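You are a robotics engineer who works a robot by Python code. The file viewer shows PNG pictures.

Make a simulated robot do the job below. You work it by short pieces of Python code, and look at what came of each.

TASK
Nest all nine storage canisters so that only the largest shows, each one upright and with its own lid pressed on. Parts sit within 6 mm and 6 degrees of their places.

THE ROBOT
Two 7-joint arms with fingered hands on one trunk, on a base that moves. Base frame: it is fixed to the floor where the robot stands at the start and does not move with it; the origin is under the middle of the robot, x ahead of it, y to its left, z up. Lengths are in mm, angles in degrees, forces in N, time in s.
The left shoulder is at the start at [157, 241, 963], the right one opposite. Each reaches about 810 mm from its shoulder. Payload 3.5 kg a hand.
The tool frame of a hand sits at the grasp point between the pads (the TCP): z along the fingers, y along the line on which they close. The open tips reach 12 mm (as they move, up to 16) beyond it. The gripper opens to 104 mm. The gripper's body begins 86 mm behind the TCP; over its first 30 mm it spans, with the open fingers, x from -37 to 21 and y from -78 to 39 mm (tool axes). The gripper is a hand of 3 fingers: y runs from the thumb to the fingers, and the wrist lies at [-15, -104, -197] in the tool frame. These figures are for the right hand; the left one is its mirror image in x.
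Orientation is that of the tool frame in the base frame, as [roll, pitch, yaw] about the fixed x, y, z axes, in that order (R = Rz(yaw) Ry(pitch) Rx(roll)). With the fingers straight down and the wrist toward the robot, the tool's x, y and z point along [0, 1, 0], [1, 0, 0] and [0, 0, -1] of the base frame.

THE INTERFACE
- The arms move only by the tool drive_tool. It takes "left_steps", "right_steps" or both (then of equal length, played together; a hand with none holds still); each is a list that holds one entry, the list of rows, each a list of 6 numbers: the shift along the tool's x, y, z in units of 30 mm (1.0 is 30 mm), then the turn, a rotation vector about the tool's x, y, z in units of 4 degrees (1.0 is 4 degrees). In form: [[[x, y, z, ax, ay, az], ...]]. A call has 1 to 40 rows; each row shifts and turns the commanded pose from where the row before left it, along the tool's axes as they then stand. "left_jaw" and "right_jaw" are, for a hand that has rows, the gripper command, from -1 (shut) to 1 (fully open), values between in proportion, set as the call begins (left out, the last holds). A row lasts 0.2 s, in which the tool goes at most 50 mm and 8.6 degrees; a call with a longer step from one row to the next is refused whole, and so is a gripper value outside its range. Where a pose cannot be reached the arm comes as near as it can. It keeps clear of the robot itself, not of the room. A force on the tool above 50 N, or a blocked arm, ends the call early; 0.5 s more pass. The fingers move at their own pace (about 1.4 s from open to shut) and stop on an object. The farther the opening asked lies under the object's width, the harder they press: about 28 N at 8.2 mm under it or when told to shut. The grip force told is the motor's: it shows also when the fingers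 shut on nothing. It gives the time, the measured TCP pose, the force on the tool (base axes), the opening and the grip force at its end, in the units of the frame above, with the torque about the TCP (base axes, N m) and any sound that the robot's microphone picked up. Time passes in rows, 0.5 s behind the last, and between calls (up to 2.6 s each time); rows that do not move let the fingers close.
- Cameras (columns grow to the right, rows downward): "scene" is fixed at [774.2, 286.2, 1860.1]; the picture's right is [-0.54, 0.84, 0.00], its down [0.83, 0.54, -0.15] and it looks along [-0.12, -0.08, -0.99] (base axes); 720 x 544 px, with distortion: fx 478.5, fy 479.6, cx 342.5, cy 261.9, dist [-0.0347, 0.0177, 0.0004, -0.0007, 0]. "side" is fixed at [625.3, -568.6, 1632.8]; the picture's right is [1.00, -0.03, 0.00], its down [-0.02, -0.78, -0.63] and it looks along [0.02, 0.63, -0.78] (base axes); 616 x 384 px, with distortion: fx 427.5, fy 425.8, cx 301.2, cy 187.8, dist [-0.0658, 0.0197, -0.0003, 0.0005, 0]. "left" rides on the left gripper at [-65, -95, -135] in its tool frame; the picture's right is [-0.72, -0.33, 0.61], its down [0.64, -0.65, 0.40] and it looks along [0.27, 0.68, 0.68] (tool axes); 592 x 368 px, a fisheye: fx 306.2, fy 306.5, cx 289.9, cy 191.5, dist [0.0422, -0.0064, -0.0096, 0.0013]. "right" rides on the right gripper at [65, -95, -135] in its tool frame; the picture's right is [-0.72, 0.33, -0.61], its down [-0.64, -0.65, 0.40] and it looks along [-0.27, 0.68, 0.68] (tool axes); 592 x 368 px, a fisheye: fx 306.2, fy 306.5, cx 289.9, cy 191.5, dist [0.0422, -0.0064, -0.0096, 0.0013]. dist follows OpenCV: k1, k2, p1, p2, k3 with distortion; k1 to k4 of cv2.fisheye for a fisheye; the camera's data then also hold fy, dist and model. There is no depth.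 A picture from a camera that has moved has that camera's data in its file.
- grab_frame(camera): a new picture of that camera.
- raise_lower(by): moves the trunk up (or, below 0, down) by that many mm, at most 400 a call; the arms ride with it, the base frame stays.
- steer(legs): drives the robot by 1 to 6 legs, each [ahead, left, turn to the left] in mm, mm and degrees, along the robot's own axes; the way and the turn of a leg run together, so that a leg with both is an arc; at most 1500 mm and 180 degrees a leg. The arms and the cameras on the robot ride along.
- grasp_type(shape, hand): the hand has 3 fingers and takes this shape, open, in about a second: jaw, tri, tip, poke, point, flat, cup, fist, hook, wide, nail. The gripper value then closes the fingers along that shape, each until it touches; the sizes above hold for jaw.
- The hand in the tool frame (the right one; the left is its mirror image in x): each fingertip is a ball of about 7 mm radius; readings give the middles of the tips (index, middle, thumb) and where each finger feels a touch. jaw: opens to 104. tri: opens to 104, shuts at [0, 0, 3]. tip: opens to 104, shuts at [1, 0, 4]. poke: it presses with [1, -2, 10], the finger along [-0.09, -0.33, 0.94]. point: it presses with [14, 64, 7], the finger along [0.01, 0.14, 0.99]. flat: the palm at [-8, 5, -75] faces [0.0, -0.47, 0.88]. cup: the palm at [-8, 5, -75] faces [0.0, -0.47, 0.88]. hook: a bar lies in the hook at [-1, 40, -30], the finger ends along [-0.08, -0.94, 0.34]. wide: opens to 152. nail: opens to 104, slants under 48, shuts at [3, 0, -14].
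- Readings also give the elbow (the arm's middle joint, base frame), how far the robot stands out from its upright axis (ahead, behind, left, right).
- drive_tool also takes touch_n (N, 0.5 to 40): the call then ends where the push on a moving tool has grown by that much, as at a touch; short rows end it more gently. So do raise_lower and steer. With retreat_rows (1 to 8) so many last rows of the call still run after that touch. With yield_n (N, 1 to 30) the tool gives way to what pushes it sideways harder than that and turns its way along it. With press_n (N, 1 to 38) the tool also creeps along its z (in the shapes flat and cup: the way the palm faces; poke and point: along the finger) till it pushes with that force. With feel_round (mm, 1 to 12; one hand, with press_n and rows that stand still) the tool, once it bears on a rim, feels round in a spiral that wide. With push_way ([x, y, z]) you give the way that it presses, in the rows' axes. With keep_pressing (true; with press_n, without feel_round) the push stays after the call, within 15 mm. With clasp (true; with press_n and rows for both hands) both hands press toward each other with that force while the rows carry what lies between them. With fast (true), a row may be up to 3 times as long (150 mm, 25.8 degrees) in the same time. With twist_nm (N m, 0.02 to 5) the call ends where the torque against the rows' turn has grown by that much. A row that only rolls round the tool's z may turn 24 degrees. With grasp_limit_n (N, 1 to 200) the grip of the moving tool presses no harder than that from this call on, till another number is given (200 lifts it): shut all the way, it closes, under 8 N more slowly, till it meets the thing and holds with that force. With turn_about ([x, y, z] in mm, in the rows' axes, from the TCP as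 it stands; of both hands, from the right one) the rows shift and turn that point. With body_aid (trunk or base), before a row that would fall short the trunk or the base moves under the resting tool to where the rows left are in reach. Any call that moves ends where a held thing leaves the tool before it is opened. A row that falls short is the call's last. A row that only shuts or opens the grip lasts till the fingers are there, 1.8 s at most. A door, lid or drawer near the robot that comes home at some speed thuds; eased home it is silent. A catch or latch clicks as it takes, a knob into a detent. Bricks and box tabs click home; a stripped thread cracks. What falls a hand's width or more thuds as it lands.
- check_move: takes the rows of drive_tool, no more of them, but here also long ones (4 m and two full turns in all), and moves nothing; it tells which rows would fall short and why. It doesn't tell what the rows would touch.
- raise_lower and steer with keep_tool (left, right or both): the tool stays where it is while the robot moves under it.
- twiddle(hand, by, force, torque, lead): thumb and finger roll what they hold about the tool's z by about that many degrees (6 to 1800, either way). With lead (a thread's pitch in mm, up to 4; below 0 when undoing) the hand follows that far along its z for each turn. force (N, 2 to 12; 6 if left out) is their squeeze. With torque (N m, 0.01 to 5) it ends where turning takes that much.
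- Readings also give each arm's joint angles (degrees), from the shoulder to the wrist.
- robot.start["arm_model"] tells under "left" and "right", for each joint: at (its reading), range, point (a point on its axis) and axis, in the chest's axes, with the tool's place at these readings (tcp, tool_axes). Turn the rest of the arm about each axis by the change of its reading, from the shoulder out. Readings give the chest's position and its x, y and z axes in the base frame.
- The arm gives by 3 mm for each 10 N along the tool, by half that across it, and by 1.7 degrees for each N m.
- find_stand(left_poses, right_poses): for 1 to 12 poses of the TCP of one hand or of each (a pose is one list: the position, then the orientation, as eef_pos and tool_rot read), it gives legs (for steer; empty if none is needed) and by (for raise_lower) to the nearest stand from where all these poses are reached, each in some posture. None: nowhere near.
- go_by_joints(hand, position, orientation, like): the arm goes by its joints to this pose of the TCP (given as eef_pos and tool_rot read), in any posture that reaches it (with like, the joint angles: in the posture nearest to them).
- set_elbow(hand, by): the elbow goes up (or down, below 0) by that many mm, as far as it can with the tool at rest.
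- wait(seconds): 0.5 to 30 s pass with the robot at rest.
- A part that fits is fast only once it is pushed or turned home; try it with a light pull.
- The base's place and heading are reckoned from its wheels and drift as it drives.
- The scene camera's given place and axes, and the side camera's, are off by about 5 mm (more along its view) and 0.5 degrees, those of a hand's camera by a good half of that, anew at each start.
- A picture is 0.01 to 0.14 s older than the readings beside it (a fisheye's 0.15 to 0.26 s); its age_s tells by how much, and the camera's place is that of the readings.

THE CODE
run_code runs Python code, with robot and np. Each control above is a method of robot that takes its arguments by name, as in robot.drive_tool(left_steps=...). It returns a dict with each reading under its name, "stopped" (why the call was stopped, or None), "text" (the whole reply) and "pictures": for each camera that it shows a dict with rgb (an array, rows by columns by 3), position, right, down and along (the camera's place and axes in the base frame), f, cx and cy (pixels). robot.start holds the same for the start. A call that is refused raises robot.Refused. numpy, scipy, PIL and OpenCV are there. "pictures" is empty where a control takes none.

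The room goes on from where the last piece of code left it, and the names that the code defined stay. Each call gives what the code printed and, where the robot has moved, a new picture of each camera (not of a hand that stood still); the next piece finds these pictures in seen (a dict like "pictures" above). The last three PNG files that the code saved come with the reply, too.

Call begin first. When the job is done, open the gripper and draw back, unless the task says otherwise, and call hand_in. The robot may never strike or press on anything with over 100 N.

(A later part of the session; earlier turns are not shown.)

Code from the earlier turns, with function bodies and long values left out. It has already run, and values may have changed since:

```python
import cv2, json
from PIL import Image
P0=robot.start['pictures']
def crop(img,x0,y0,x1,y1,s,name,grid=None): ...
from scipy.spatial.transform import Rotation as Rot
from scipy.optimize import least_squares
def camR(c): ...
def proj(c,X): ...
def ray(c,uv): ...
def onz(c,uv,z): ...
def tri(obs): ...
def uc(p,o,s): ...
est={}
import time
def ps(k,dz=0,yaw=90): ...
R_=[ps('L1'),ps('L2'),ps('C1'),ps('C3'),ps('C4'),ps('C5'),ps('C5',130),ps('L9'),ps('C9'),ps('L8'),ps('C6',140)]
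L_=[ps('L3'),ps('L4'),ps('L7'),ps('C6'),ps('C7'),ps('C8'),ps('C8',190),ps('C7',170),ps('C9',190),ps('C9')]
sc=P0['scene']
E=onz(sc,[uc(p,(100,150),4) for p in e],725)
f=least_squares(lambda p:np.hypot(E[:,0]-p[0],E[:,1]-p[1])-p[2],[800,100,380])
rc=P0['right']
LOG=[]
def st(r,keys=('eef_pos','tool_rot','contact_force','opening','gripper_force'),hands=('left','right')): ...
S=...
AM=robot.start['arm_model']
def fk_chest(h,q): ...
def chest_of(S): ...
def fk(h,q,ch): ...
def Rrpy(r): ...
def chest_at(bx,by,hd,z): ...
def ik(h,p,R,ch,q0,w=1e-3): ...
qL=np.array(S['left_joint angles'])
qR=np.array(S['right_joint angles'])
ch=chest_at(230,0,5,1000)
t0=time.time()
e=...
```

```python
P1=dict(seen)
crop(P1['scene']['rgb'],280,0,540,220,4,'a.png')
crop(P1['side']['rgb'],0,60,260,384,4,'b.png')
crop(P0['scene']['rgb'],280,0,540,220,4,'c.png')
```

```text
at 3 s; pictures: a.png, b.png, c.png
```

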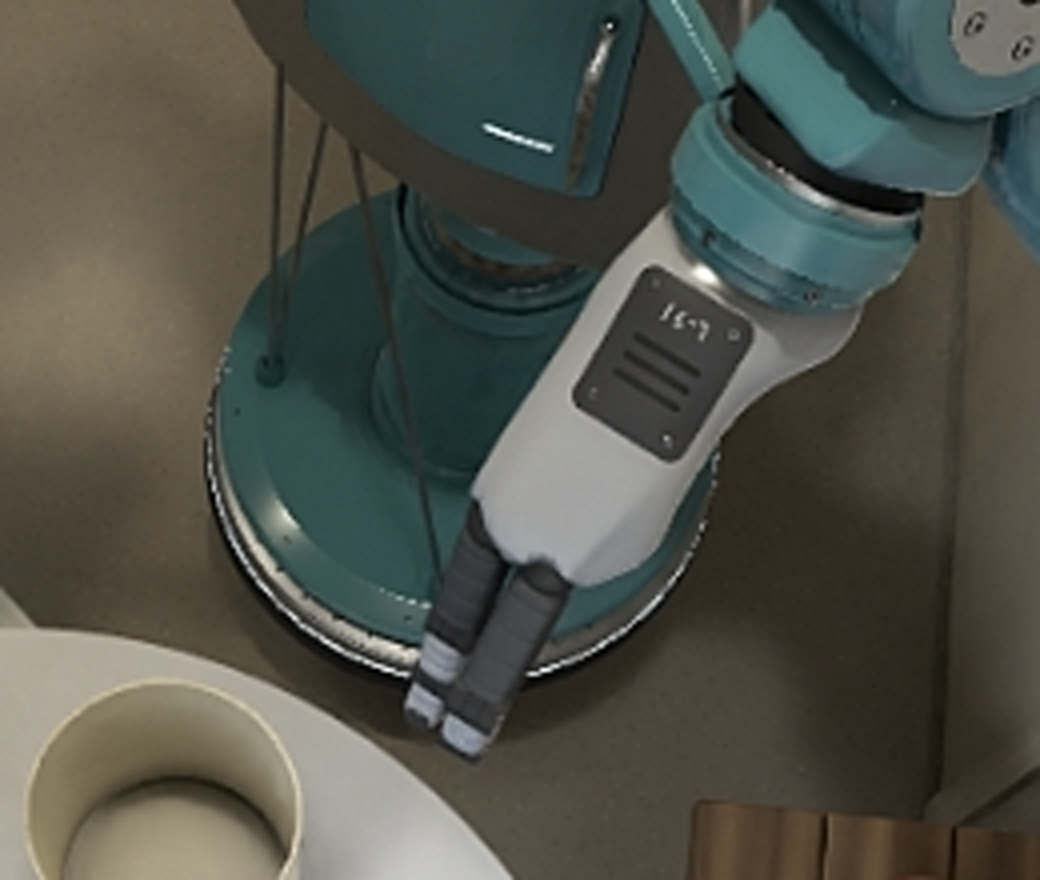

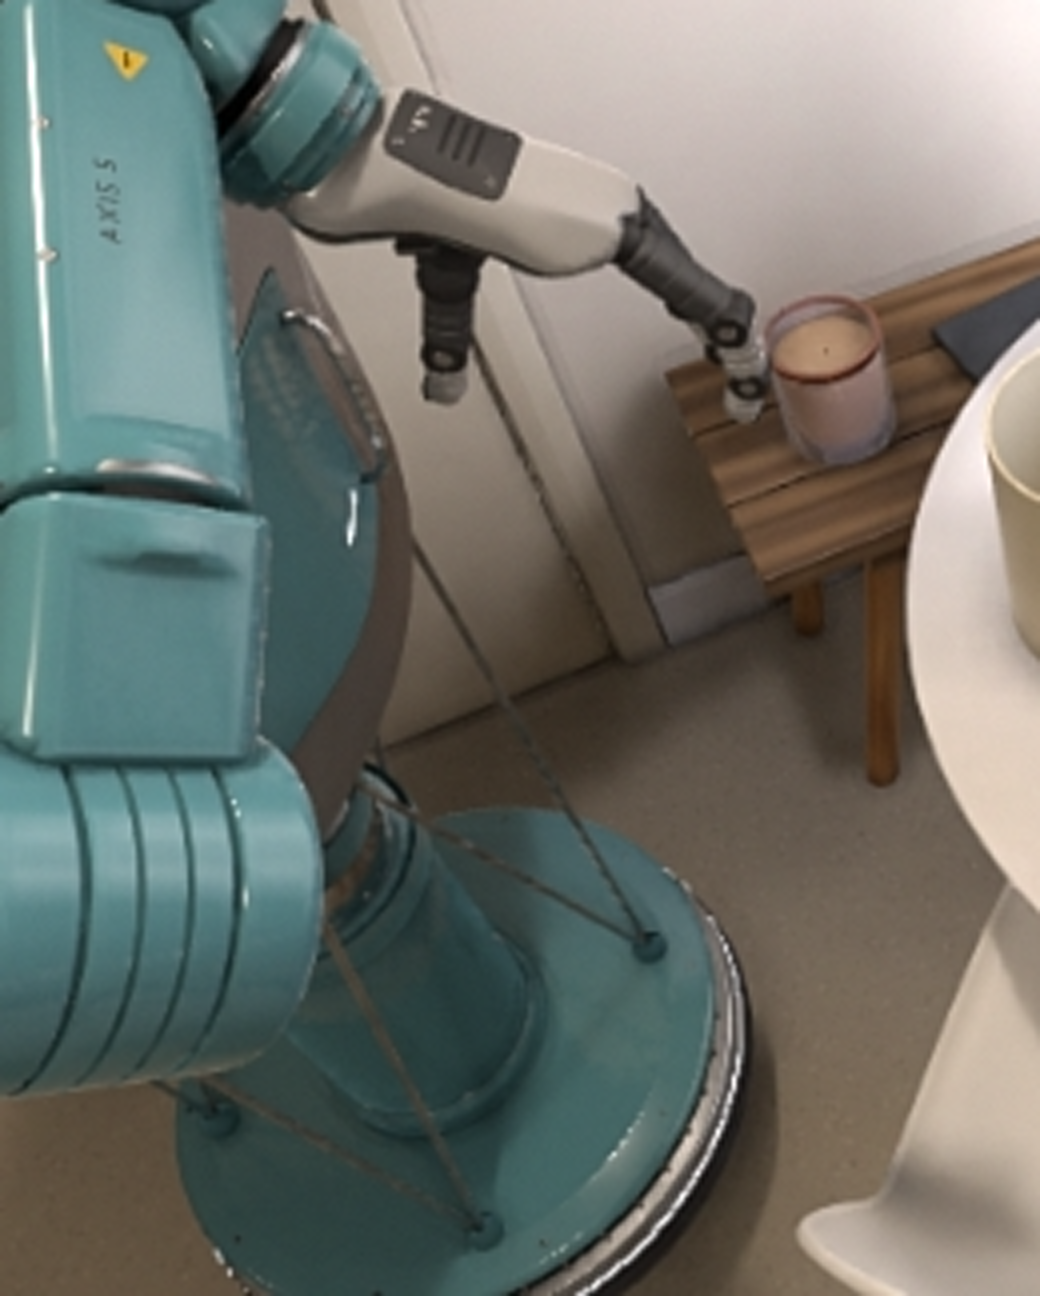

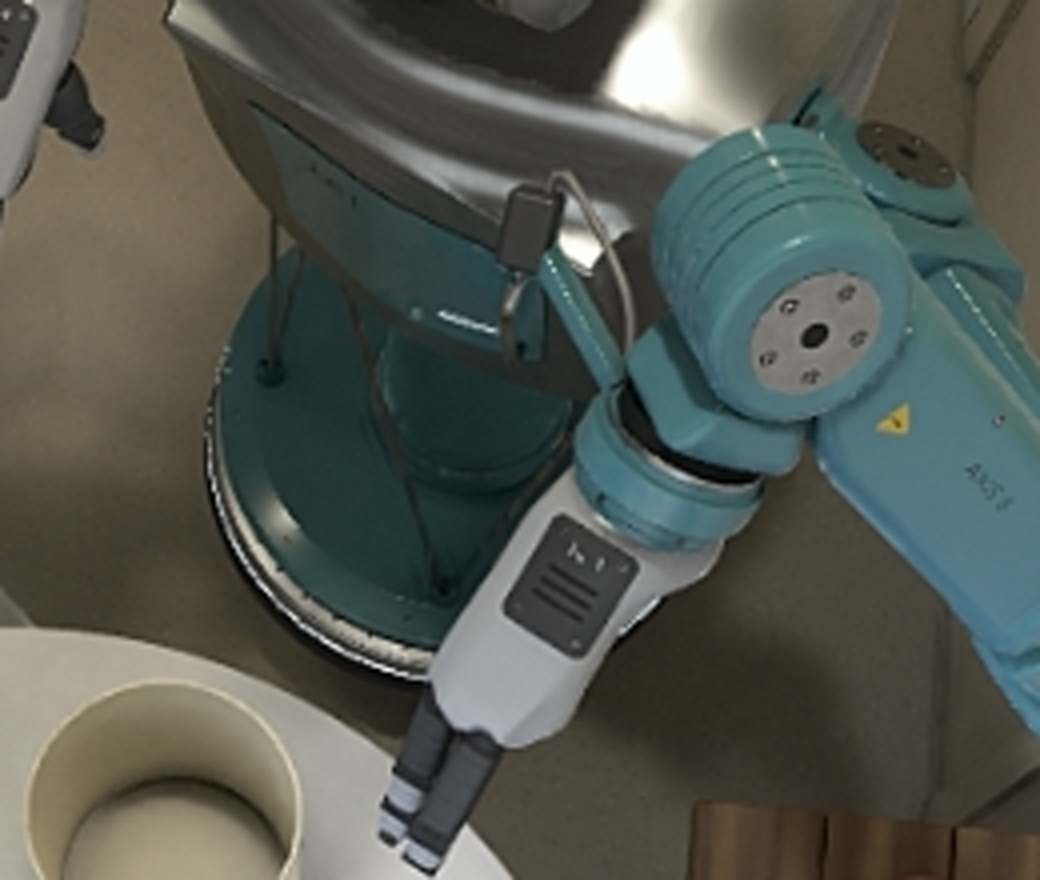

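```python
for nm,a,b in [('handle top',(610,22),(290,317)),('handle bot',(572,185),(372,472)),('cable foot',(270,372),(485,1230))]:
    X,r=tri([(P1['scene'],uc(a,(280,0),4)),(P1['side'],uc(b,(0,60),4))]); c=chest_of(S); Xc=c[1].T@(X-c[0])
    print(nm,X.round(0),r,'chest frame',Xc.round(0),[ (chest_at(0,0,0,z)[0]+chest_at(0,0,0,z)[1]@Xc).round(0) for z in (970,1030)])
for z in (600,650,700,750): print(z,onz(P1['scene'],[uc(p,(280,0),4) for p in [(350,145),(450,205),(590,262)]],z).round(0).tolist(), onz(P1['side'],[uc(p,(0,60),4) for p in [(412,560),(400,660),(360,790)]],z).round(0).tolist())
print('bench leg',onz(P1['side'],[uc((882,780),(0,60),4)],0))
```

```text
handle top [ 151.   89. 1010.] [[-1.9, 3.7], [-3.5, -1.4]] chest frame [ 102.   88. -103.] [array([191.,  88., 835.]), array([174.,  88., 900.])]
handle bot [147.  92. 877.] [[-1.0, 1.8], [-1.8, -0.6]] chest frame [ 124.   91. -235.] [array([161.,  91., 705.]), array([155.,  91., 768.])]
cable foot [  60. -163.  257.] [[-1.5, 2.3], [-3.1, -0.6]] chest frame [ 161. -164. -859.] [array([ -46., -164.,  115.]), array([  -5., -164.,  164.])]
600 [[25.0, -114.0, 600.0], [26.0, -29.0, 600.0], [9.0, 78.0, 600.0]] [[36.0, 239.0, 600.0], [52.0, 145.0, 600.0], [52.0, 35.0, 600.0]]
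650 [[55.0, -98.0, 650.0], [55.0, -16.0, 650.0], [39.0, 87.0, 650.0]] [[65.0, 200.0, 650.0], [79.0, 111.0, 650.0], [80.0, 6.0, 650.0]]
700 [[84.0, -83.0, 700.0], [85.0, -4.0, 700.0], [69.0, 95.0, 700.0]] [[93.0, 161.0, 700.0], [107.0, 76.0, 700.0], [108.0, -23.0, 700.0]]
750 [[114.0, -67.0, 750.0], [115.0, 9.0, 750.0], [100.0, 103.0, 750.0]] [[122.0, 122.0, 750.0], [135.0, 42.0, 750.0], [135.0, -52.0, 750.0]]
bench leg [[298.04405092 386.8309885    0.        ]]
at 3 s; pictures: none, as the robot has not moved
```

```python
def rotm(a,t):
    x,y,z=a; c=np.cos(t); s=np.sin(t); C=1-c
    return np.array([[c+x*x*C,x*y*C-z*s,x*z*C+y*s],[y*x*C+z*s,c+y*y*C,y*z*C-x*s],[z*x*C-y*s,z*y*C+x*s,c+z*z*C]])
AMn={h:dict(ax=np.array(AM[h]['axis'])/np.linalg.norm(AM[h]['axis'],axis=1)[:,None],pt=np.array(AM[h]['point']),at=np.array(AM[h]['at']),tcp=np.array(AM[h]['tcp']),R=np.array(AM[h]['tool_axes']).T) for h in AM}
def fk(h,q,ch,jac=False):
    m=AMn[h]; R=ch[1].copy(); t=ch[0].copy(); J=[];A=[]
    d=np.radians(np.array(q)-m['at'])
    for i in range(7):
        p=m['pt'][i]; J.append(R@p+t); A.append(R@m['ax'][i])
        r=rotm(m['ax'][i],d[i]); t=t+R@(p-r@p); R=R@r
    P=R@m['tcp']+t; J=np.array(J); A=np.array(A)
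    if jac: return P,R@m['R'],J,np.r_[np.cross(A,P-J).T*np.pi/180,A.T*5]
    return P,R@m['R'],J
def ik(h,p,R,ch,q0,w=1e-2):
    lo,hi=np.array(AM[h]['range']).T
    def f(q):
        a,B,_=fk(h,q,ch); return np.r_[a-p,np.degrees(cv2.Rodrigues(B@R.T)[0].ravel())*5,w*(q-q0)]
    def jf(q): return np.r_[fk(h,q,ch,True)[3],w*np.eye(7)]
    s=least_squares(f,np.clip(q0,lo+.6,hi-.6),jf,bounds=(lo+.5,hi-.5),max_nfev=40)
    return s.x,np.linalg.norm(s.fun[:6])
need={'right':[('L1',0),('L2',0),('C1',10),('C2',10),('C2',70),('C3',10),('C3',90),('C4',10),('C4',110),('C5',130),('L9',0),('L8',0),('C9',10)],
'left':[('L3',0),('L4',0),('L8',0),('C3',10),('C4',10),('C5',130),('C7',170),('C8',190),('C9',10),('C9',190)]}
for cand in [(215,-10,-10,1010),(215,-10,0,1010)]:
  ch=chest_at(*cand); print(cand)
  for h,q0 in (('right',qR),('left',qL)):
    for k,dz in need[h]:
        out=[]
        for yaw in (50,70,90,110,130):
            q,e=ik(h,est[k]+[0,0,dz],Rrpy([180,0,yaw]),ch,q0); out.append((round(e),round(q[3])))
        print(' ',h,k,dz,out)
```

```text
(215, -10, -10, 1010)
  right L1 0 [(0, 65), (0, 74), (0, 77), (0, 75), (0, 67)]
  right L2 0 [(0, 51), (0, 65), (0, 72), (0, 74), (0, 69)]
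  right C1 10 [(0, 36), (0, 53), (0, 60), (0, 60), (0, 51)]
  right C2 10 [(65, 50), (38, 48), (14, 45), (0, 39), (0, 34)]
  right C2 70 [(66, 49), (38, 48), (15, 44), (0, 38), (0, 32)]
  right C3 10 [(8, 11), (0, 35), (0, 43), (0, 39), (3, 12)]
  right C3 90 [(13, 11), (0, 28), (0, 38), (0, 32), (7, 11)]
  right C4 10 [(48, 23), (26, 19), (14, 13), (15, 11), (27, 11)]
  right C4 110 [(56, 22), (35, 18), (23, 12), (24, 11), (36, 11)]
  right C5 130 [(91, 34), (67, 31), (49, 27), (43, 21), (48, 15)]
  right L9 0 [(0, 90), (0, 98), (0, 102), (0, 102), (0, 97)]
  right L8 0 [(0, 67), (0, 79), (0, 87), (0, 90), (0, 89)]
  right C9 10 [(40, 95), (16, 98), (0, 103), (0, 110), (0, 113)]
  left L3 0 [(0, 93), (0, 103), (0, 111), (0, 116), (0, 118)]
  left L4 0 [(0, 104), (0, 113), (0, 119), (0, 121), (0, 119)]
  left L8 0 [(0, 121), (0, 124), (0, 123), (0, 118), (0, 110)]
  left C3 10 [(0, 37), (0, 41), (0, 33), (10, 12), (36, 15)]
  left C4 10 [(0, 49), (0, 55), (0, 52), (0, 40), (9, 11)]
  left C5 130 [(0, 60), (0, 66), (0, 67), (0, 61), (0, 47)]
  left C7 170 [(0, 59), (0, 71), (0, 77), (0, 78), (0, 74)]
  left C8 190 [(0, 21), (0, 50), (0, 62), (0, 67), (0, 67)]
  left C9 10 [(62, 143), (69, 143), (62, 143), (43, 143), (19, 143)]
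  left C9 190 [(0, 128), (0, 129), (0, 128), (8, 126), (38, 125)]
(215, -10, 0, 1010)
  right L1 0 [(0, 83), (0, 90), (0, 93), (0, 90), (0, 84)]
  right L2 0 [(0, 73), (0, 83), (0, 89), (0, 90), (0, 86)]
  right C1 10 [(0, 64), (0, 75), (0, 80), (0, 79), (0, 73)]
  right C2 10 [(10, 36), (0, 50), (0, 62), (0, 66), (0, 64)]
  right C2 70 [(12, 36), (0, 49), (0, 61), (0, 65), (0, 63)]
  right C3 10 [(0, 53), (0, 64), (0, 68), (0, 65), (0, 55)]
  right C3 90 [(0, 49), (0, 61), (0, 65), (0, 62), (0, 51)]
  right C4 10 [(7, 11), (0, 40), (0, 49), (0, 48), (0, 36)]
  right C4 110 [(16, 11), (0, 26), (0, 40), (0, 39), (0, 19)]
  right C5 130 [(45, 19), (22, 15), (7, 11), (3, 11), (11, 11)]
  right L9 0 [(0, 104), (0, 111), (0, 115), (0, 114), (0, 110)]
  right L8 0 [(0, 84), (0, 94), (0, 101), (0, 104), (0, 103)]
  right C9 10 [(0, 93), (0, 103), (0, 112), (0, 119), (0, 122)]
  left L3 0 [(0, 89), (0, 99), (0, 107), (0, 111), (0, 111)]
  left L4 0 [(0, 97), (0, 106), (0, 111), (0, 113), (0, 110)]
  left L8 0 [(0, 110), (0, 112), (0, 111), (0, 105), (0, 97)]
  left C3 10 [(27, 13), (25, 20), (35, 26), (56, 30), (82, 32)]
  left C4 10 [(13, 11), (5, 11), (9, 12), (25, 17), (49, 20)]
  left C5 130 [(0, 31), (0, 43), (0, 43), (0, 31), (14, 11)]
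  left C7 170 [(0, 43), (0, 58), (0, 64), (0, 65), (0, 59)]
  left C8 190 [(13, 11), (0, 35), (0, 51), (0, 56), (0, 55)]
  left C9 10 [(32, 143), (38, 143), (30, 143), (11, 143), (0, 140)]
  left C9 190 [(0, 123), (0, 124), (0, 123), (0, 119), (4, 114)]
at 3 s; pictures: none, as the robot has not moved
```

```python
S=robot.steer(legs=[[212,-8,0]]); st(S); print(S['robot x, y, heading'])
if not S['stopped']:
    S=robot.raise_lower(by=-105); print(S['text'])
```

```text
t 5.0 stopped None
  left [[729.5, 222.9, 1270.0], [-180.0, 0.0, 90.3], [-0.5, 0.3, -0.6], 103.6, 0.0]
  right [[607.2, -107.4, 1154.7], [-179.8, 0.2, 90.4], [-0.2, -0.4, -0.5], 103.7, 0.1]
[212.0, -5.5, 0.4]
t: 6.8
left_eef_pos: [727.3, 222.6, 1167.7]
left_tool_rot: [-180.0, 0.2, 90.2]
left_contact_force: [-1.1, 0.2, -0.5]
left_ft_torque: [0.02, 0.01, 0.01]
left_opening: 103.6
left_gripper_force: 0.0
left_shape: jaw
left_fingertips: [[-6.4, 57.5, 3.5], [11.1, 59.6, 3.9], [-0.3, -59.3, 2.3]]
left_joint angles: [139.8, 40.2, -61.0, 91.4, 86.2, -115.2, 49.3]
left_elbow: [543.2, 412.4, 1155.4]
right_eef_pos: [606.2, -107.9, 1052.2]
right_tool_rot: [179.9, 0.1, 90.5]
right_contact_force: [-0.2, -0.1, -0.1]
right_ft_torque: [-0.01, -0.01, 0.01]
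right_opening: 103.7
right_gripper_force: 0.0
right_shape: jaw
right_fingertips: [[5.8, 58.5, 3.2], [-10.7, 58.9, 3.9], [0.4, -59.0, 1.8]]
right_joint angles: [135.3, 29.6, -59.7, 128.2, 98.9, -115.2, 98.0]
right_elbow: [582.8, -374.9, 1155.2]
trunk travel left (down, up): [-119.0, 635.0]
robot x, y, heading: [212.4, -5.6, 0.4]
stands out: [594.0, 240.0, 492.0, 439.0]
chest position: [323.0, -7.4, 1023.9]
chest axes: [[0.9488, 0.0056, -0.3158], [-0.0059, 1.0, 0.0001], [0.3158, 0.0018, 0.9488]]
at 7 s; pictures: scene, right, left, side
```

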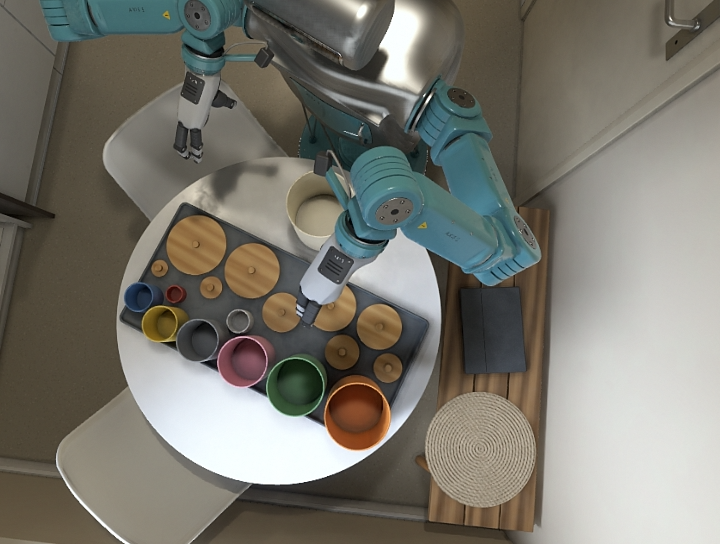

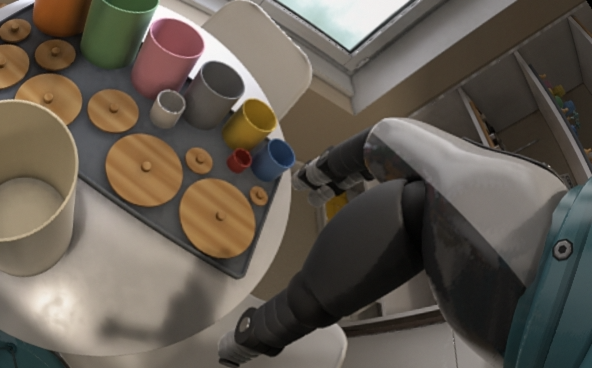

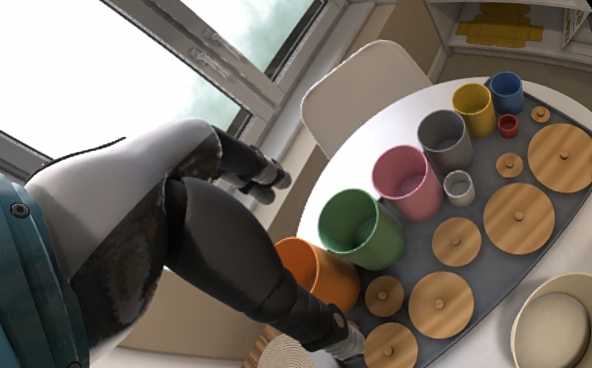

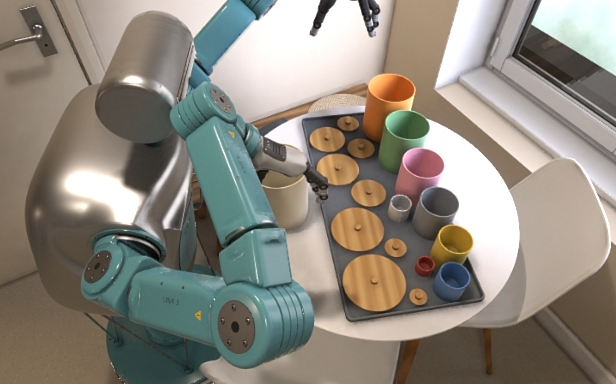

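```python
import pickle
VIEWS=[]
def pose(h,S_=None):
    S_=S_ or S; return np.array(S_[h+'_eef_pos'],float),Rrpy(S_[h+'_tool_rot'])
def Ryaw(y): return Rrpy([180,0,y])
def mkrows(p0,R0,p1,R1,step=25,astep=6,nmin=1):
    rv=Rot.from_matrix(R0.T@R1).as_rotvec()
    n=int(max(nmin,np.ceil(np.linalg.norm(p1-p0)/step),np.ceil(np.degrees(np.linalg.norm(rv))/astep)))
    rows=[];R=R0.copy(); dR=Rot.from_rotvec(rv/n).as_matrix()
    for i in range(n):
        rows.append([float(x) for x in np.r_[R.T@(p1-p0)/n/30,np.degrees(rv/n)/4]]); R=R@dR
    return rows
def drive(h,rows,jaw=None,**kw):
    global S
    a={h+'_steps':[rows]}
    if jaw is not None: a[h+'_jaw']=float(jaw)
    S=robot.drive_tool(**a,**kw); LOG.append({k:v for k,v in S.items() if k!='pictures'})
    extra=[l for l in S['text'].split('\n') if not any(l.startswith(x) for x in ('t:','left_','right_','trunk travel','robot x','stands out','chest '))]
    if S['stopped'] or extra: print('   !!',S['stopped'],extra)
    return S
Z6=[0.]*6
def goto(h,p,R=None,step=25,astep=6,jaw=None,hold=0,**kw):
    p0,R0=pose(h); R=R0 if R is None else (Ryaw(R) if np.isscalar(R) else R)
    rows=mkrows(p0,R0,np.array(p,float),R,step,astep)+[Z6]*hold
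    assert len(rows)<=40,len(rows)
    return drive(h,rows,jaw,**kw)
def check(h,p,R):
    p0,R0=pose(h); R=Ryaw(R) if np.isscalar(R) else R
    return robot.check_move(**{h+'_steps':[mkrows(p0,R0,np.array(p,float),R,40,8)]})['text']
def jawv(mm): return float(np.clip(mm/104*2-1,-1,1))
def show(h): print(h,'t',S['t'],S[h+'_eef_pos'],S[h+'_tool_rot'],'F',S[h+'_contact_force'],'T',S[h+'_ft_torque'],'open',S[h+'_opening'],'grip',S[h+'_gripper_force'])
def shape(h,s):
    global S
    S=robot.grasp_type(shape=s,hand=h); return S
for sh in ('tri','nail','tip'):
    shape('right',sh)
    for o in (30,20,12,0):
        drive('right',[Z6],jaw=jawv(o),grasp_limit_n=10); print(sh,o,S['right_opening'],S['right_fingertips'],S['right_gripper_force'],list(S['pictures']))
        if o==12: crop(S['pictures']['right']['rgb'],150,60,450,320,4,sh+'.png')
print(S['text'])
```

```text
!! None ["right joints allow a turn about the tool's z of: [100.0, -220.0]"]
tri 30 29.3 [[9.2, 20.9, 4.9], [-9.3, 21.9, 3.5], [0.3, -23.1, 1.8]] 0.0 []
   !! None ["right joints allow a turn about the tool's z of: [100.0, -220.0]"]
tri 20 18.1 [[9.1, 16.9, 3.8], [-8.9, 15.8, 3.6], [0.0, -19.0, 3.7]] 0.0 []
   !! None ["right joints allow a turn about the tool's z of: [100.0, -220.0]"]
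tri 12 11.7 [[8.9, 13.6, 4.2], [-9.1, 12.4, 4.8], [-0.1, -13.0, 3.1]] 0.1 []
Traceback (most recent call last):
  File "code10", line 40, in <module>
    if o==12: crop(S['pictures']['right']['rgb'],150,60,450,320,4,sh+'.png')
                   ~~~~~~~~~~~~~^^^^^^^^^
KeyError: 'right'
at 12 s; pictures: scene, right, side
```

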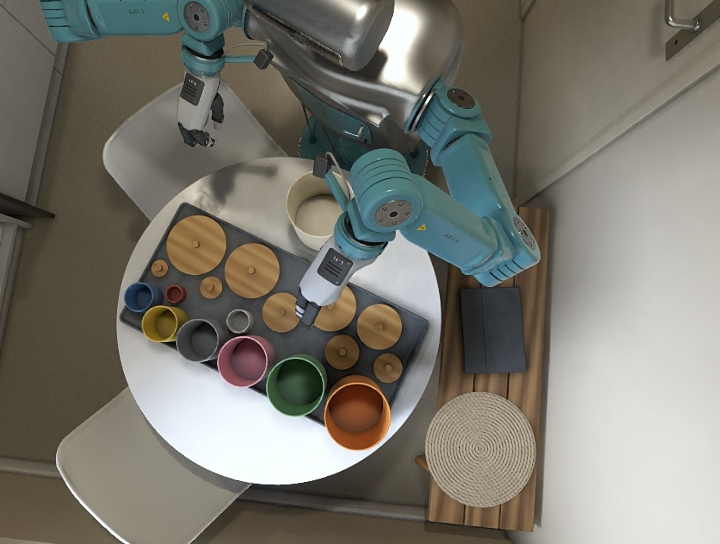

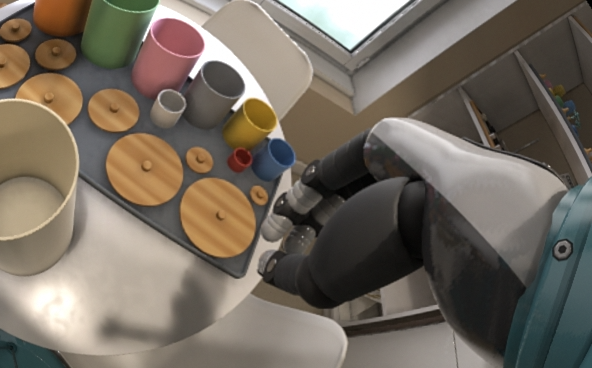

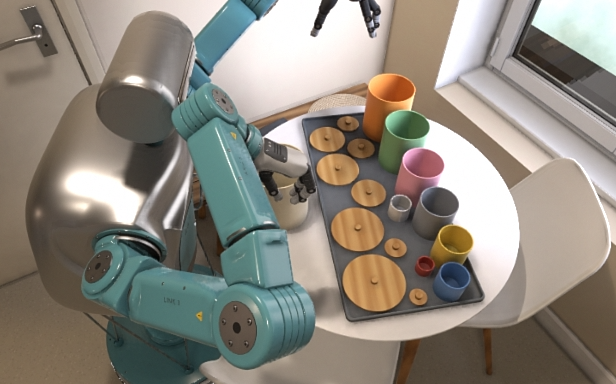

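```python
def drive(h,rows,jaw=None,**kw):
    global S
    a={h+'_steps':[rows]}
    if jaw is not None: a[h+'_jaw']=float(jaw)
    S=robot.drive_tool(**a,**kw); LOG.append({k:v for k,v in S.items() if k!='pictures'})
    extra=[l for l in S['text'].split('\n') if not any(l.startswith(x) for x in ('t:','left_','right_','trunk travel','robot x','stands out','chest ','right joints allow','left joints allow'))]
    if S['stopped'] or extra: print('   !!',S['stopped'],extra)
    return S
def grab(cam,settle=True):
    global S
    if settle: S=robot.wait(seconds=0.5)
    r=robot.grab_frame(camera=cam); c=dict(r['pictures'][cam]); c['cam']=cam
    if cam in('left','right'): c['tcp']=pose(cam); c['tips']=np.array(S[cam+'_fingertips'])
    c['base']=S['robot x, y, heading']
    return c
r=robot.grab_frame(camera='right'); print(r['text'],r.keys())
VR=[grab('right')]
c=VR[0]; p,R=c['tcp']; print(R.T@(c['position']-p),camR(c)@R)
for p,y in [((760,-130,1000),90),((830,-160,900),90),((860,-170,900),60),((860,-60,930),120),((760,-60,1000),130)]:
    print(check('right',p,y))
    goto('right',p,y); show('right'); VR.append(grab('right')); print(S['right_joint angles'],S['right_elbow'],S['chest position'])
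def sheet(vs,name,cols=2,s=1.0):
    ims=[cv2.resize(v['rgb'] if isinstance(v,dict) else v,None,fx=s,fy=s,interpolation=cv2.INTER_CUBIC) for v in vs]
    while len(ims)%cols: ims.append(np.zeros_like(ims[0]))
    Image.fromarray(np.vstack([np.hstack(ims[i:i+cols]) for i in range(0,len(ims),cols)])).save(name)
sheet(VR,'a.png',2,1.3)
```

```text
taken dict_keys(['stopped', 'text', 'taken', 'pictures'])
[  63.72089899  -93.95578576 -135.61142044] [[-0.71943672  0.32753547 -0.61247965]
 [-0.64049703 -0.65394845  0.40263504]
 [-0.26865286  0.68196183  0.68026002]]
every row is in reach
right fingertips at the last pose, as now bent (base frame): [[772.0, -122.0, 996.0], [772.0, -140.0, 996.0], [745.0, -131.0, 997.0]]
right t 14.4 [759.1, -131.8, 1000.6] [-179.5, 0.2, 90.1] F [0.3, 0.0, -0.5] T [0.0, 0.01, 0.01] open 12.0 grip 0.1
[129.1, 36.9, -80.0, 111.8, 78.4, -95.4, 73.5] [582.5, -405.2, 1118.2] [322.0, -6.8, 1029.1]
every row is in reach
right fingertips at the last pose, as now bent (base frame): [[843.0, -150.0, 896.0], [843.0, -168.0, 896.0], [816.0, -159.0, 897.0]]
right t 16.6 [828.8, -160.2, 901.0] [179.9, 0.0, 90.0] F [-0.3, 0.3, -0.3] T [0.01, 0.0, -0.01] open 12.0 grip 0.2
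[117.6, 40.0, -87.4, 105.9, 65.1, -81.5, 67.7] [589.6, -415.8, 1062.6] [322.9, -7.4, 1026.8]
every row is in reach
right fingertips at the last pose, as now bent (base frame): [[877.0, -168.0, 896.0], [868.0, -184.0, 896.0], [849.0, -162.0, 897.0]]
right t 18.7 [862.4, -169.5, 900.0] [-180.0, -0.2, 59.9] F [-0.9, 0.3, -0.1] T [0.0, 0.0, 0.01] open 12.0 grip 0.1
[117.8, 29.1, -89.8, 92.5, 61.5, -95.8, 90.6] [618.0, -368.3, 1071.2] [322.2, -7.1, 1030.0]
every row is in reach
right fingertips at the last pose, as now bent (base frame): [[866.0, -46.0, 926.0], [875.0, -62.0, 926.0], [847.0, -67.0, 927.0]]
right t 21.6 [860.5, -59.5, 929.7] [180.0, 0.2, 119.7] F [0.7, 0.3, -0.6] T [0.04, -0.01, 0.0] open 12.0 grip 0.1
[115.8, 25.8, -81.3, 86.5, 76.1, -71.0, 33.7] [623.1, -350.1, 1062.6] [323.1, -7.3, 1028.5]
every row is in reach
right fingertips at the last pose, as now bent (base frame): [[763.0, -45.0, 996.0], [775.0, -59.0, 996.0], [748.0, -70.0, 997.0]]
right t 23.5 [759.9, -61.2, 1000.4] [-179.9, 0.0, 130.0] F [0.4, -0.5, 0.5] T [0.0, 0.01, 0.02] open 12.0 grip 0.0
[122.6, 32.6, -74.4, 103.8, 87.2, -78.9, 34.8] [600.5, -385.0, 1098.7] [322.3, -7.5, 1029.4]
at 24 s; pictures: scene, right, side, a.png
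```

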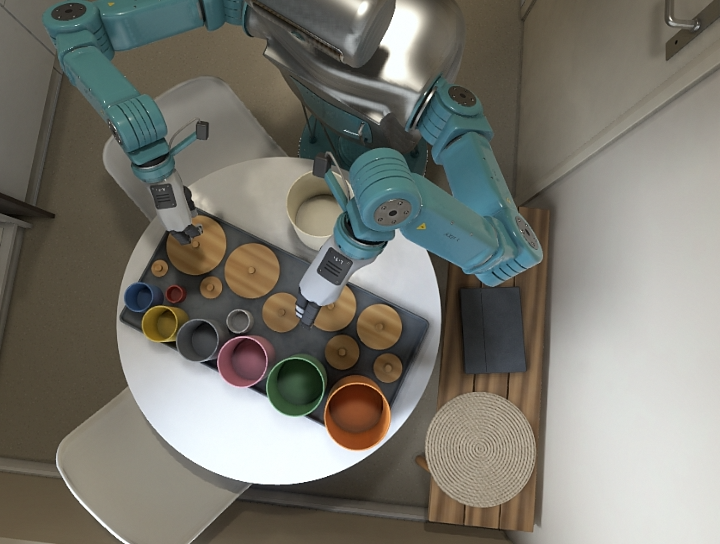

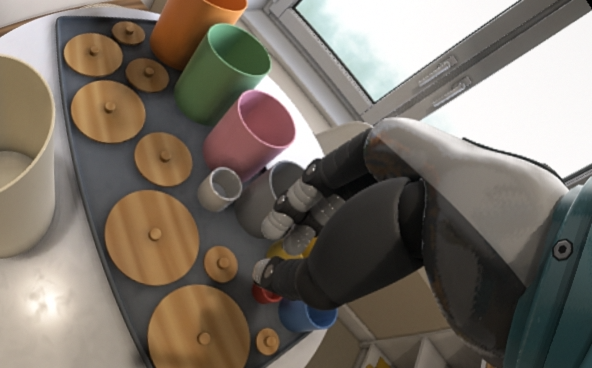

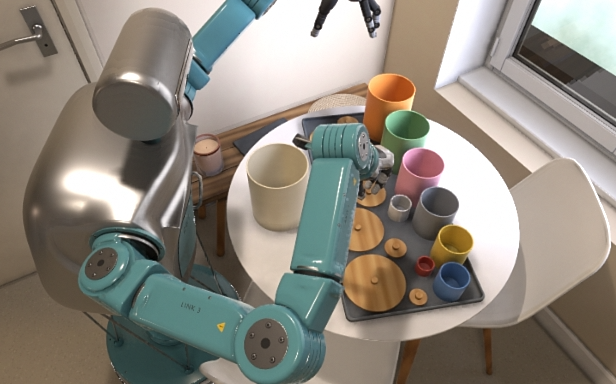

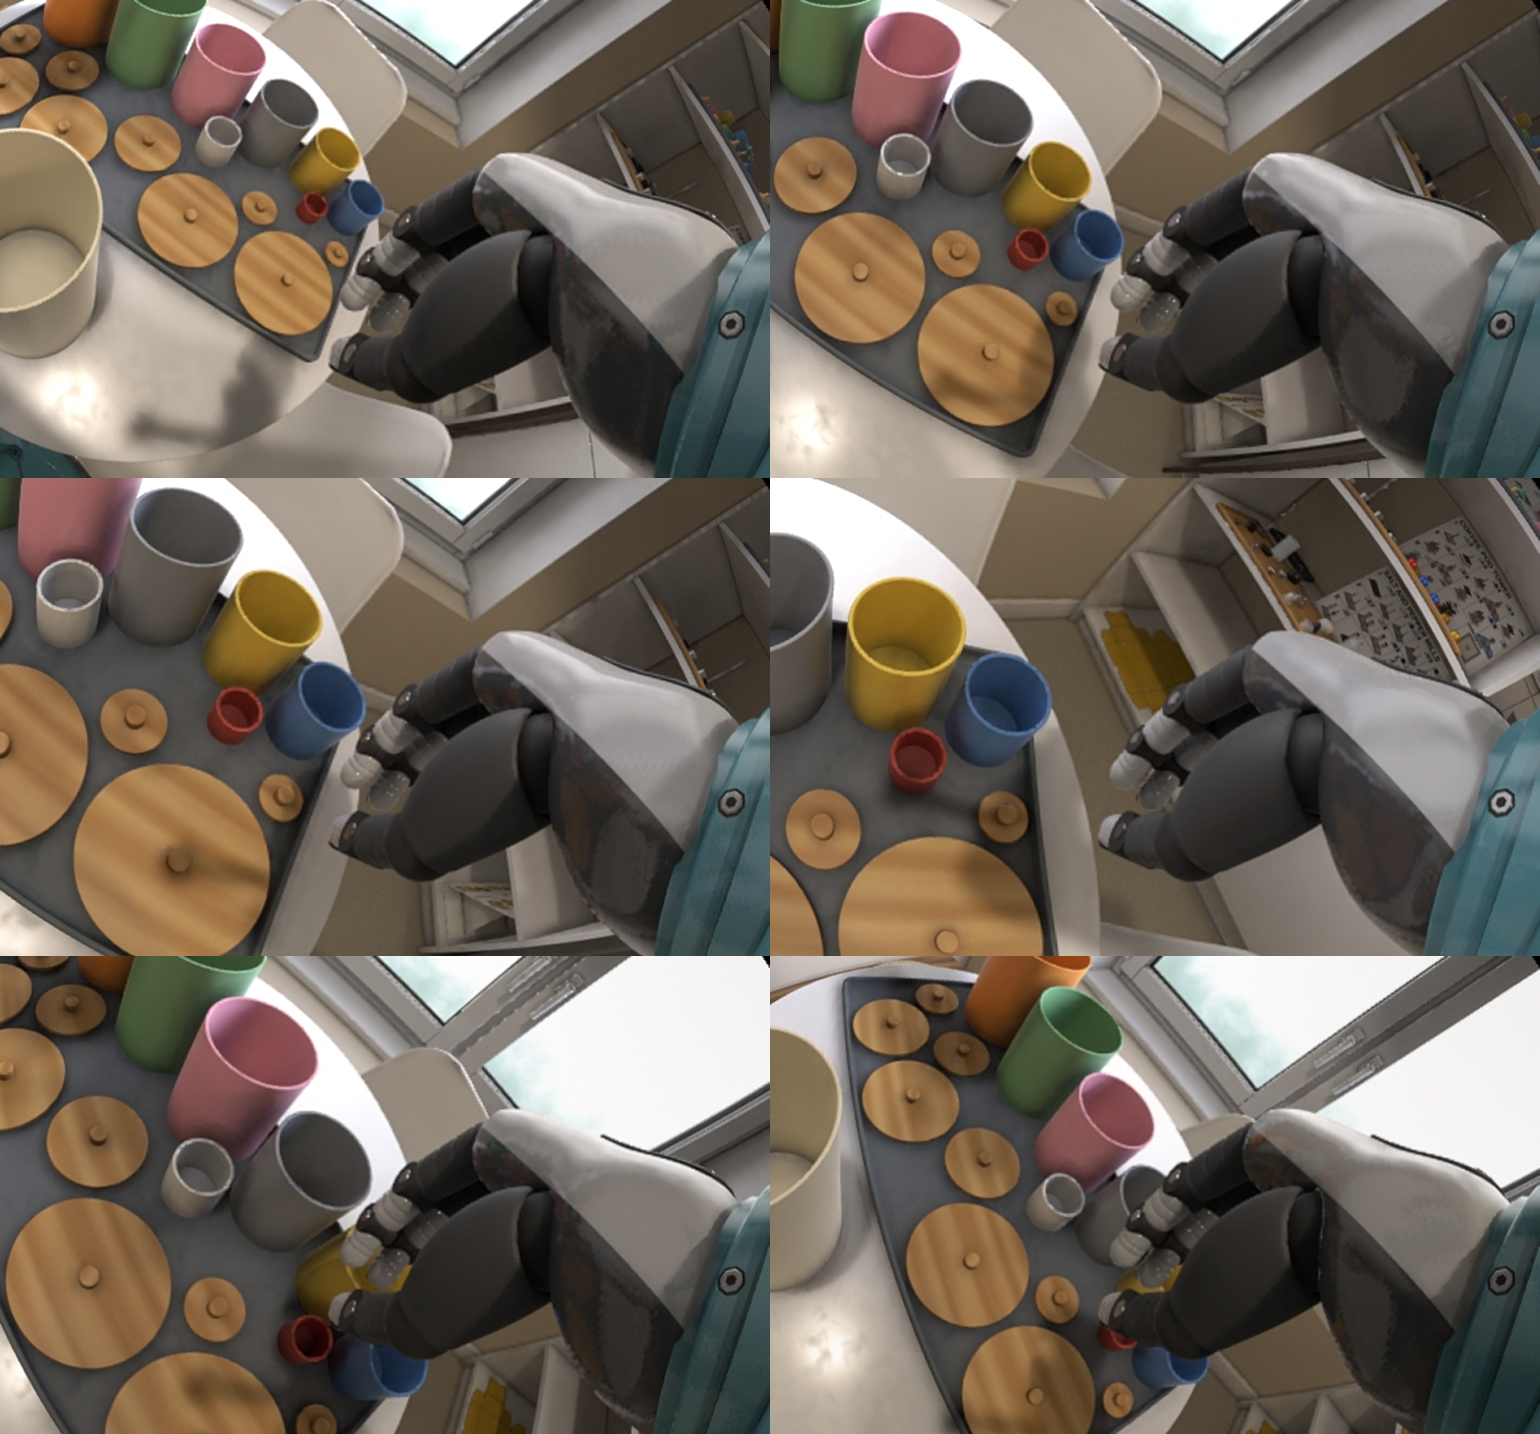

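```python
np.set_printoptions(suppress=True,linewidth=170)
for c in VR:
    p,R=c['tcp']; print((R.T@(c['position']-p)).round(2),np.degrees(Rot.from_matrix((camR(c)@R).T@(camR(VR[0])@VR[0]['tcp'][1])).as_rotvec()).round(2))
crop(VR[3]['rgb'],0,60,240,310,5,'a.png')
crop(VR[4]['rgb'],0,0,320,330,4,'b.png')
```

```text
[  63.72  -93.96 -135.61] [0. 0. 0.]
[  63.99  -95.47 -134.9 ] [-0.28 -0.09  0.08]
[  64.7   -92.73 -134.72] [-0.12 -0.03 -0.02]
[  64.21  -94.71 -134.55] [-0.14  0.15  0.15]
[  63.98  -95.4  -134.69] [-0.25 -0.    0.05]
[  64.48  -93.49 -134.37] [-0.08  0.05  0.03]
at 24 s; pictures: a.png, b.png
```

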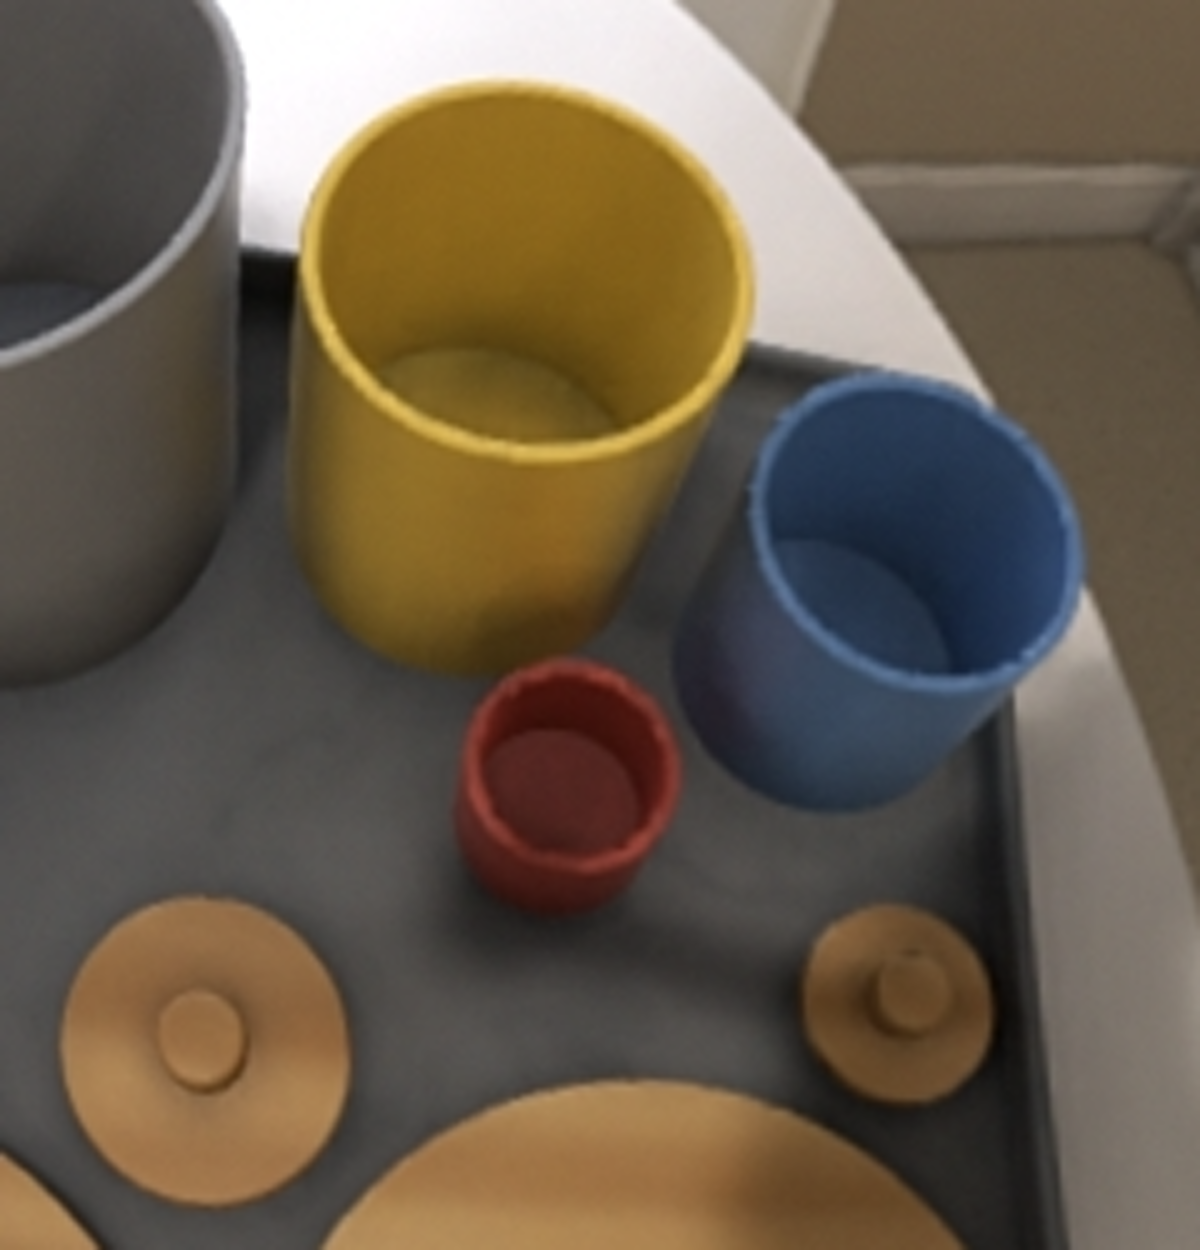

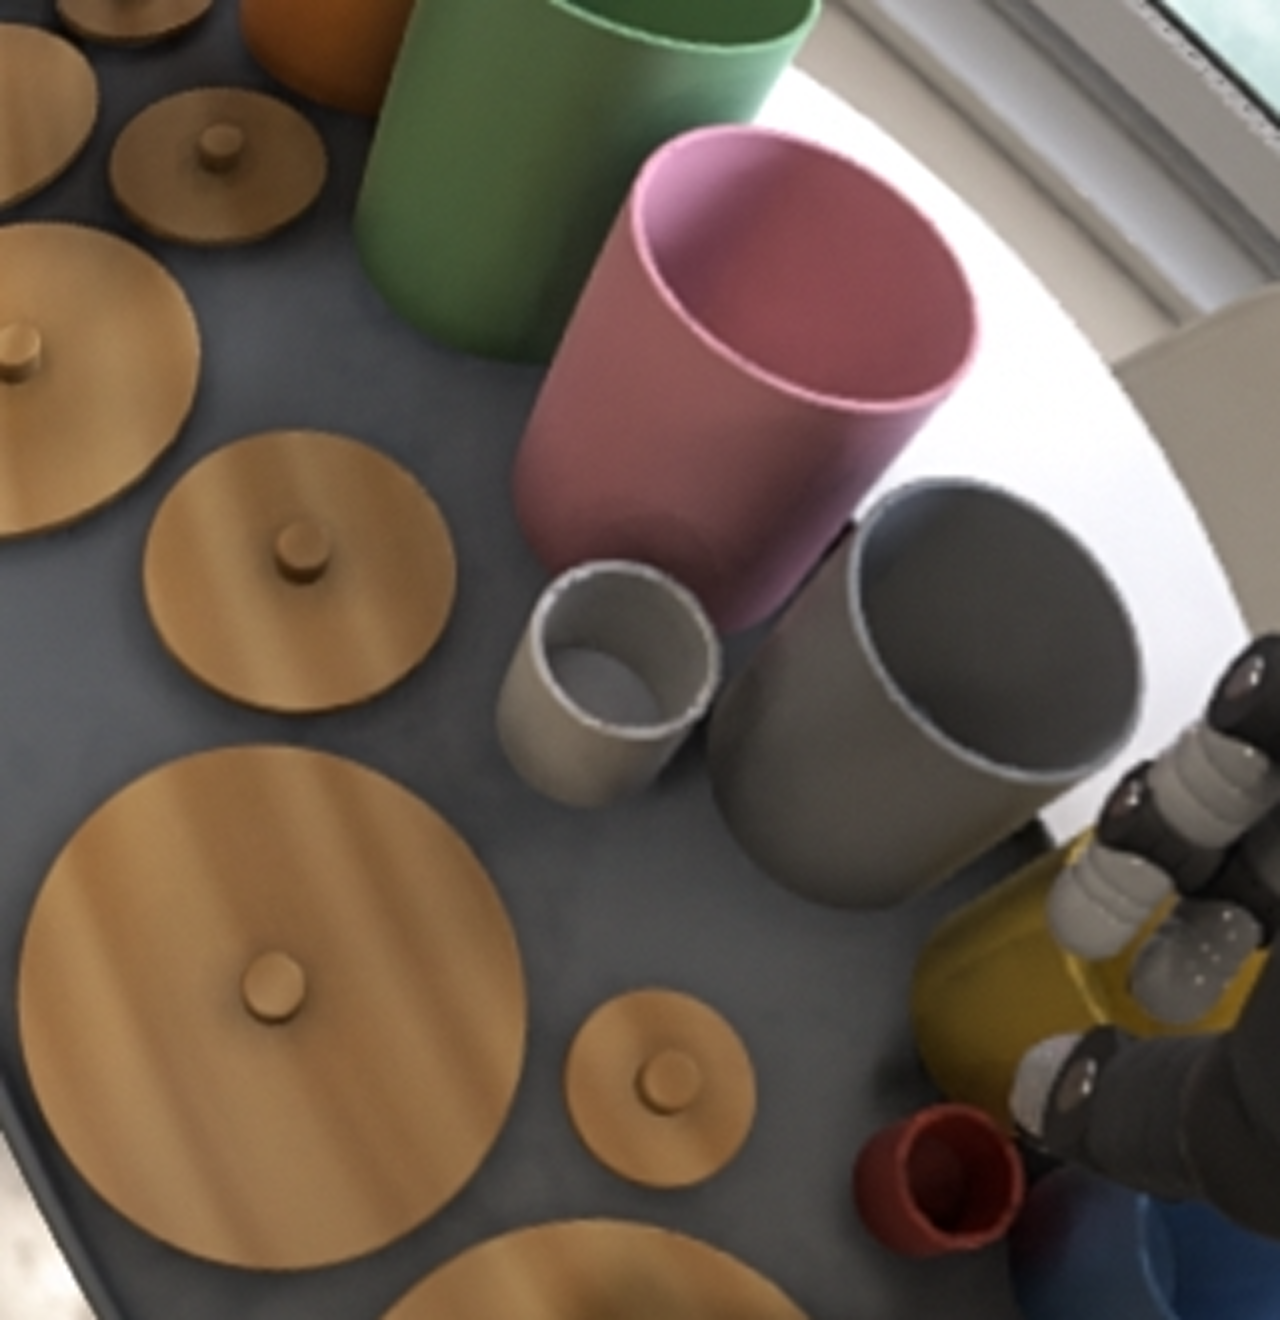

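```python
goto('right',(740,-230,1030),90); VR.append(grab('right'))
shape('left','tri'); drive('left',[Z6],jaw=jawv(12),grasp_limit_n=10)
VL=[grab('left')]
for p,y in [((780,330,1050),90),((800,420,1020),60),((860,330,1020),100),((860,150,1000),70),((800,100,1030),50),((740,400,980),120)]:
    t=check('left',p,y)
    if not t.startswith('every row'): print(t); continue
    goto('left',p,y); show('left'); VL.append(grab('left')); print(S['left_joint angles'],S['left_elbow'],S['chest position'])
sheet(VL,'a.png',2,1.2)
VS=[grab('scene',False),grab('side',False)]
```

```text
left t 31.7 [780.0, 333.1, 1049.4] [179.8, 0.1, 90.2] F [0.4, -0.8, 1.1] T [0.0, -0.02, -0.01] open 11.1 grip 0.1
[127.3, 61.4, -69.8, 99.4, 82.2, -95.4, 36.0] [495.0, 486.6, 1082.1] [323.4, -8.1, 1025.5]
left t 33.8 [800.9, 418.8, 1019.8] [-179.8, 0.3, 59.4] F [0.2, 0.3, 0.4] T [0.03, -0.04, 0.02] open 11.1 grip 0.0
[119.6, 64.9, -66.5, 75.3, 98.2, -89.2, -16.7] [482.5, 494.0, 1064.5] [322.0, -7.4, 1027.6]
left t 36.2 [857.8, 330.0, 1021.7] [179.8, 0.0, 100.0] F [0.2, 0.0, -0.8] T [-0.01, -0.02, -0.02] open 11.1 grip 0.1
[126.5, 51.3, -78.4, 85.2, 73.8, -89.2, 41.0] [539.3, 452.0, 1093.4] [324.5, -7.9, 1025.5]
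left t 38.7 [861.2, 148.2, 998.3] [-179.9, -0.3, 70.0] F [0.4, -0.6, 1.0] T [-0.01, 0.01, 0.01] open 11.1 grip 0.2
[120.2, 35.3, -74.9, 86.1, 79.3, -81.1, 31.1] [591.2, 387.9, 1085.7] [323.3, -6.7, 1028.7]
left t 40.4 [799.7, 100.5, 1031.4] [180.0, 0.4, 50.1] F [1.1, -0.1, 0.2] T [-0.03, 0.01, -0.01] open 11.1 grip 0.1
[121.1, 34.3, -68.5, 91.9, 89.9, -83.2, 20.2] [593.0, 382.0, 1092.6] [323.3, -6.7, 1028.7]
left t 43.9 [741.0, 401.7, 980.0] [-179.9, 0.2, 120.1] F [-0.2, 0.1, 0.2] T [-0.02, -0.02, 0.01] open 11.1 grip 0.0
[121.1, 73.9, -73.3, 114.1, 70.3, -100.5, 62.7] [446.7, 512.2, 1054.2] [323.1, -7.3, 1027.7]
at 44 s; pictures: scene, right, left, side, a.png
```

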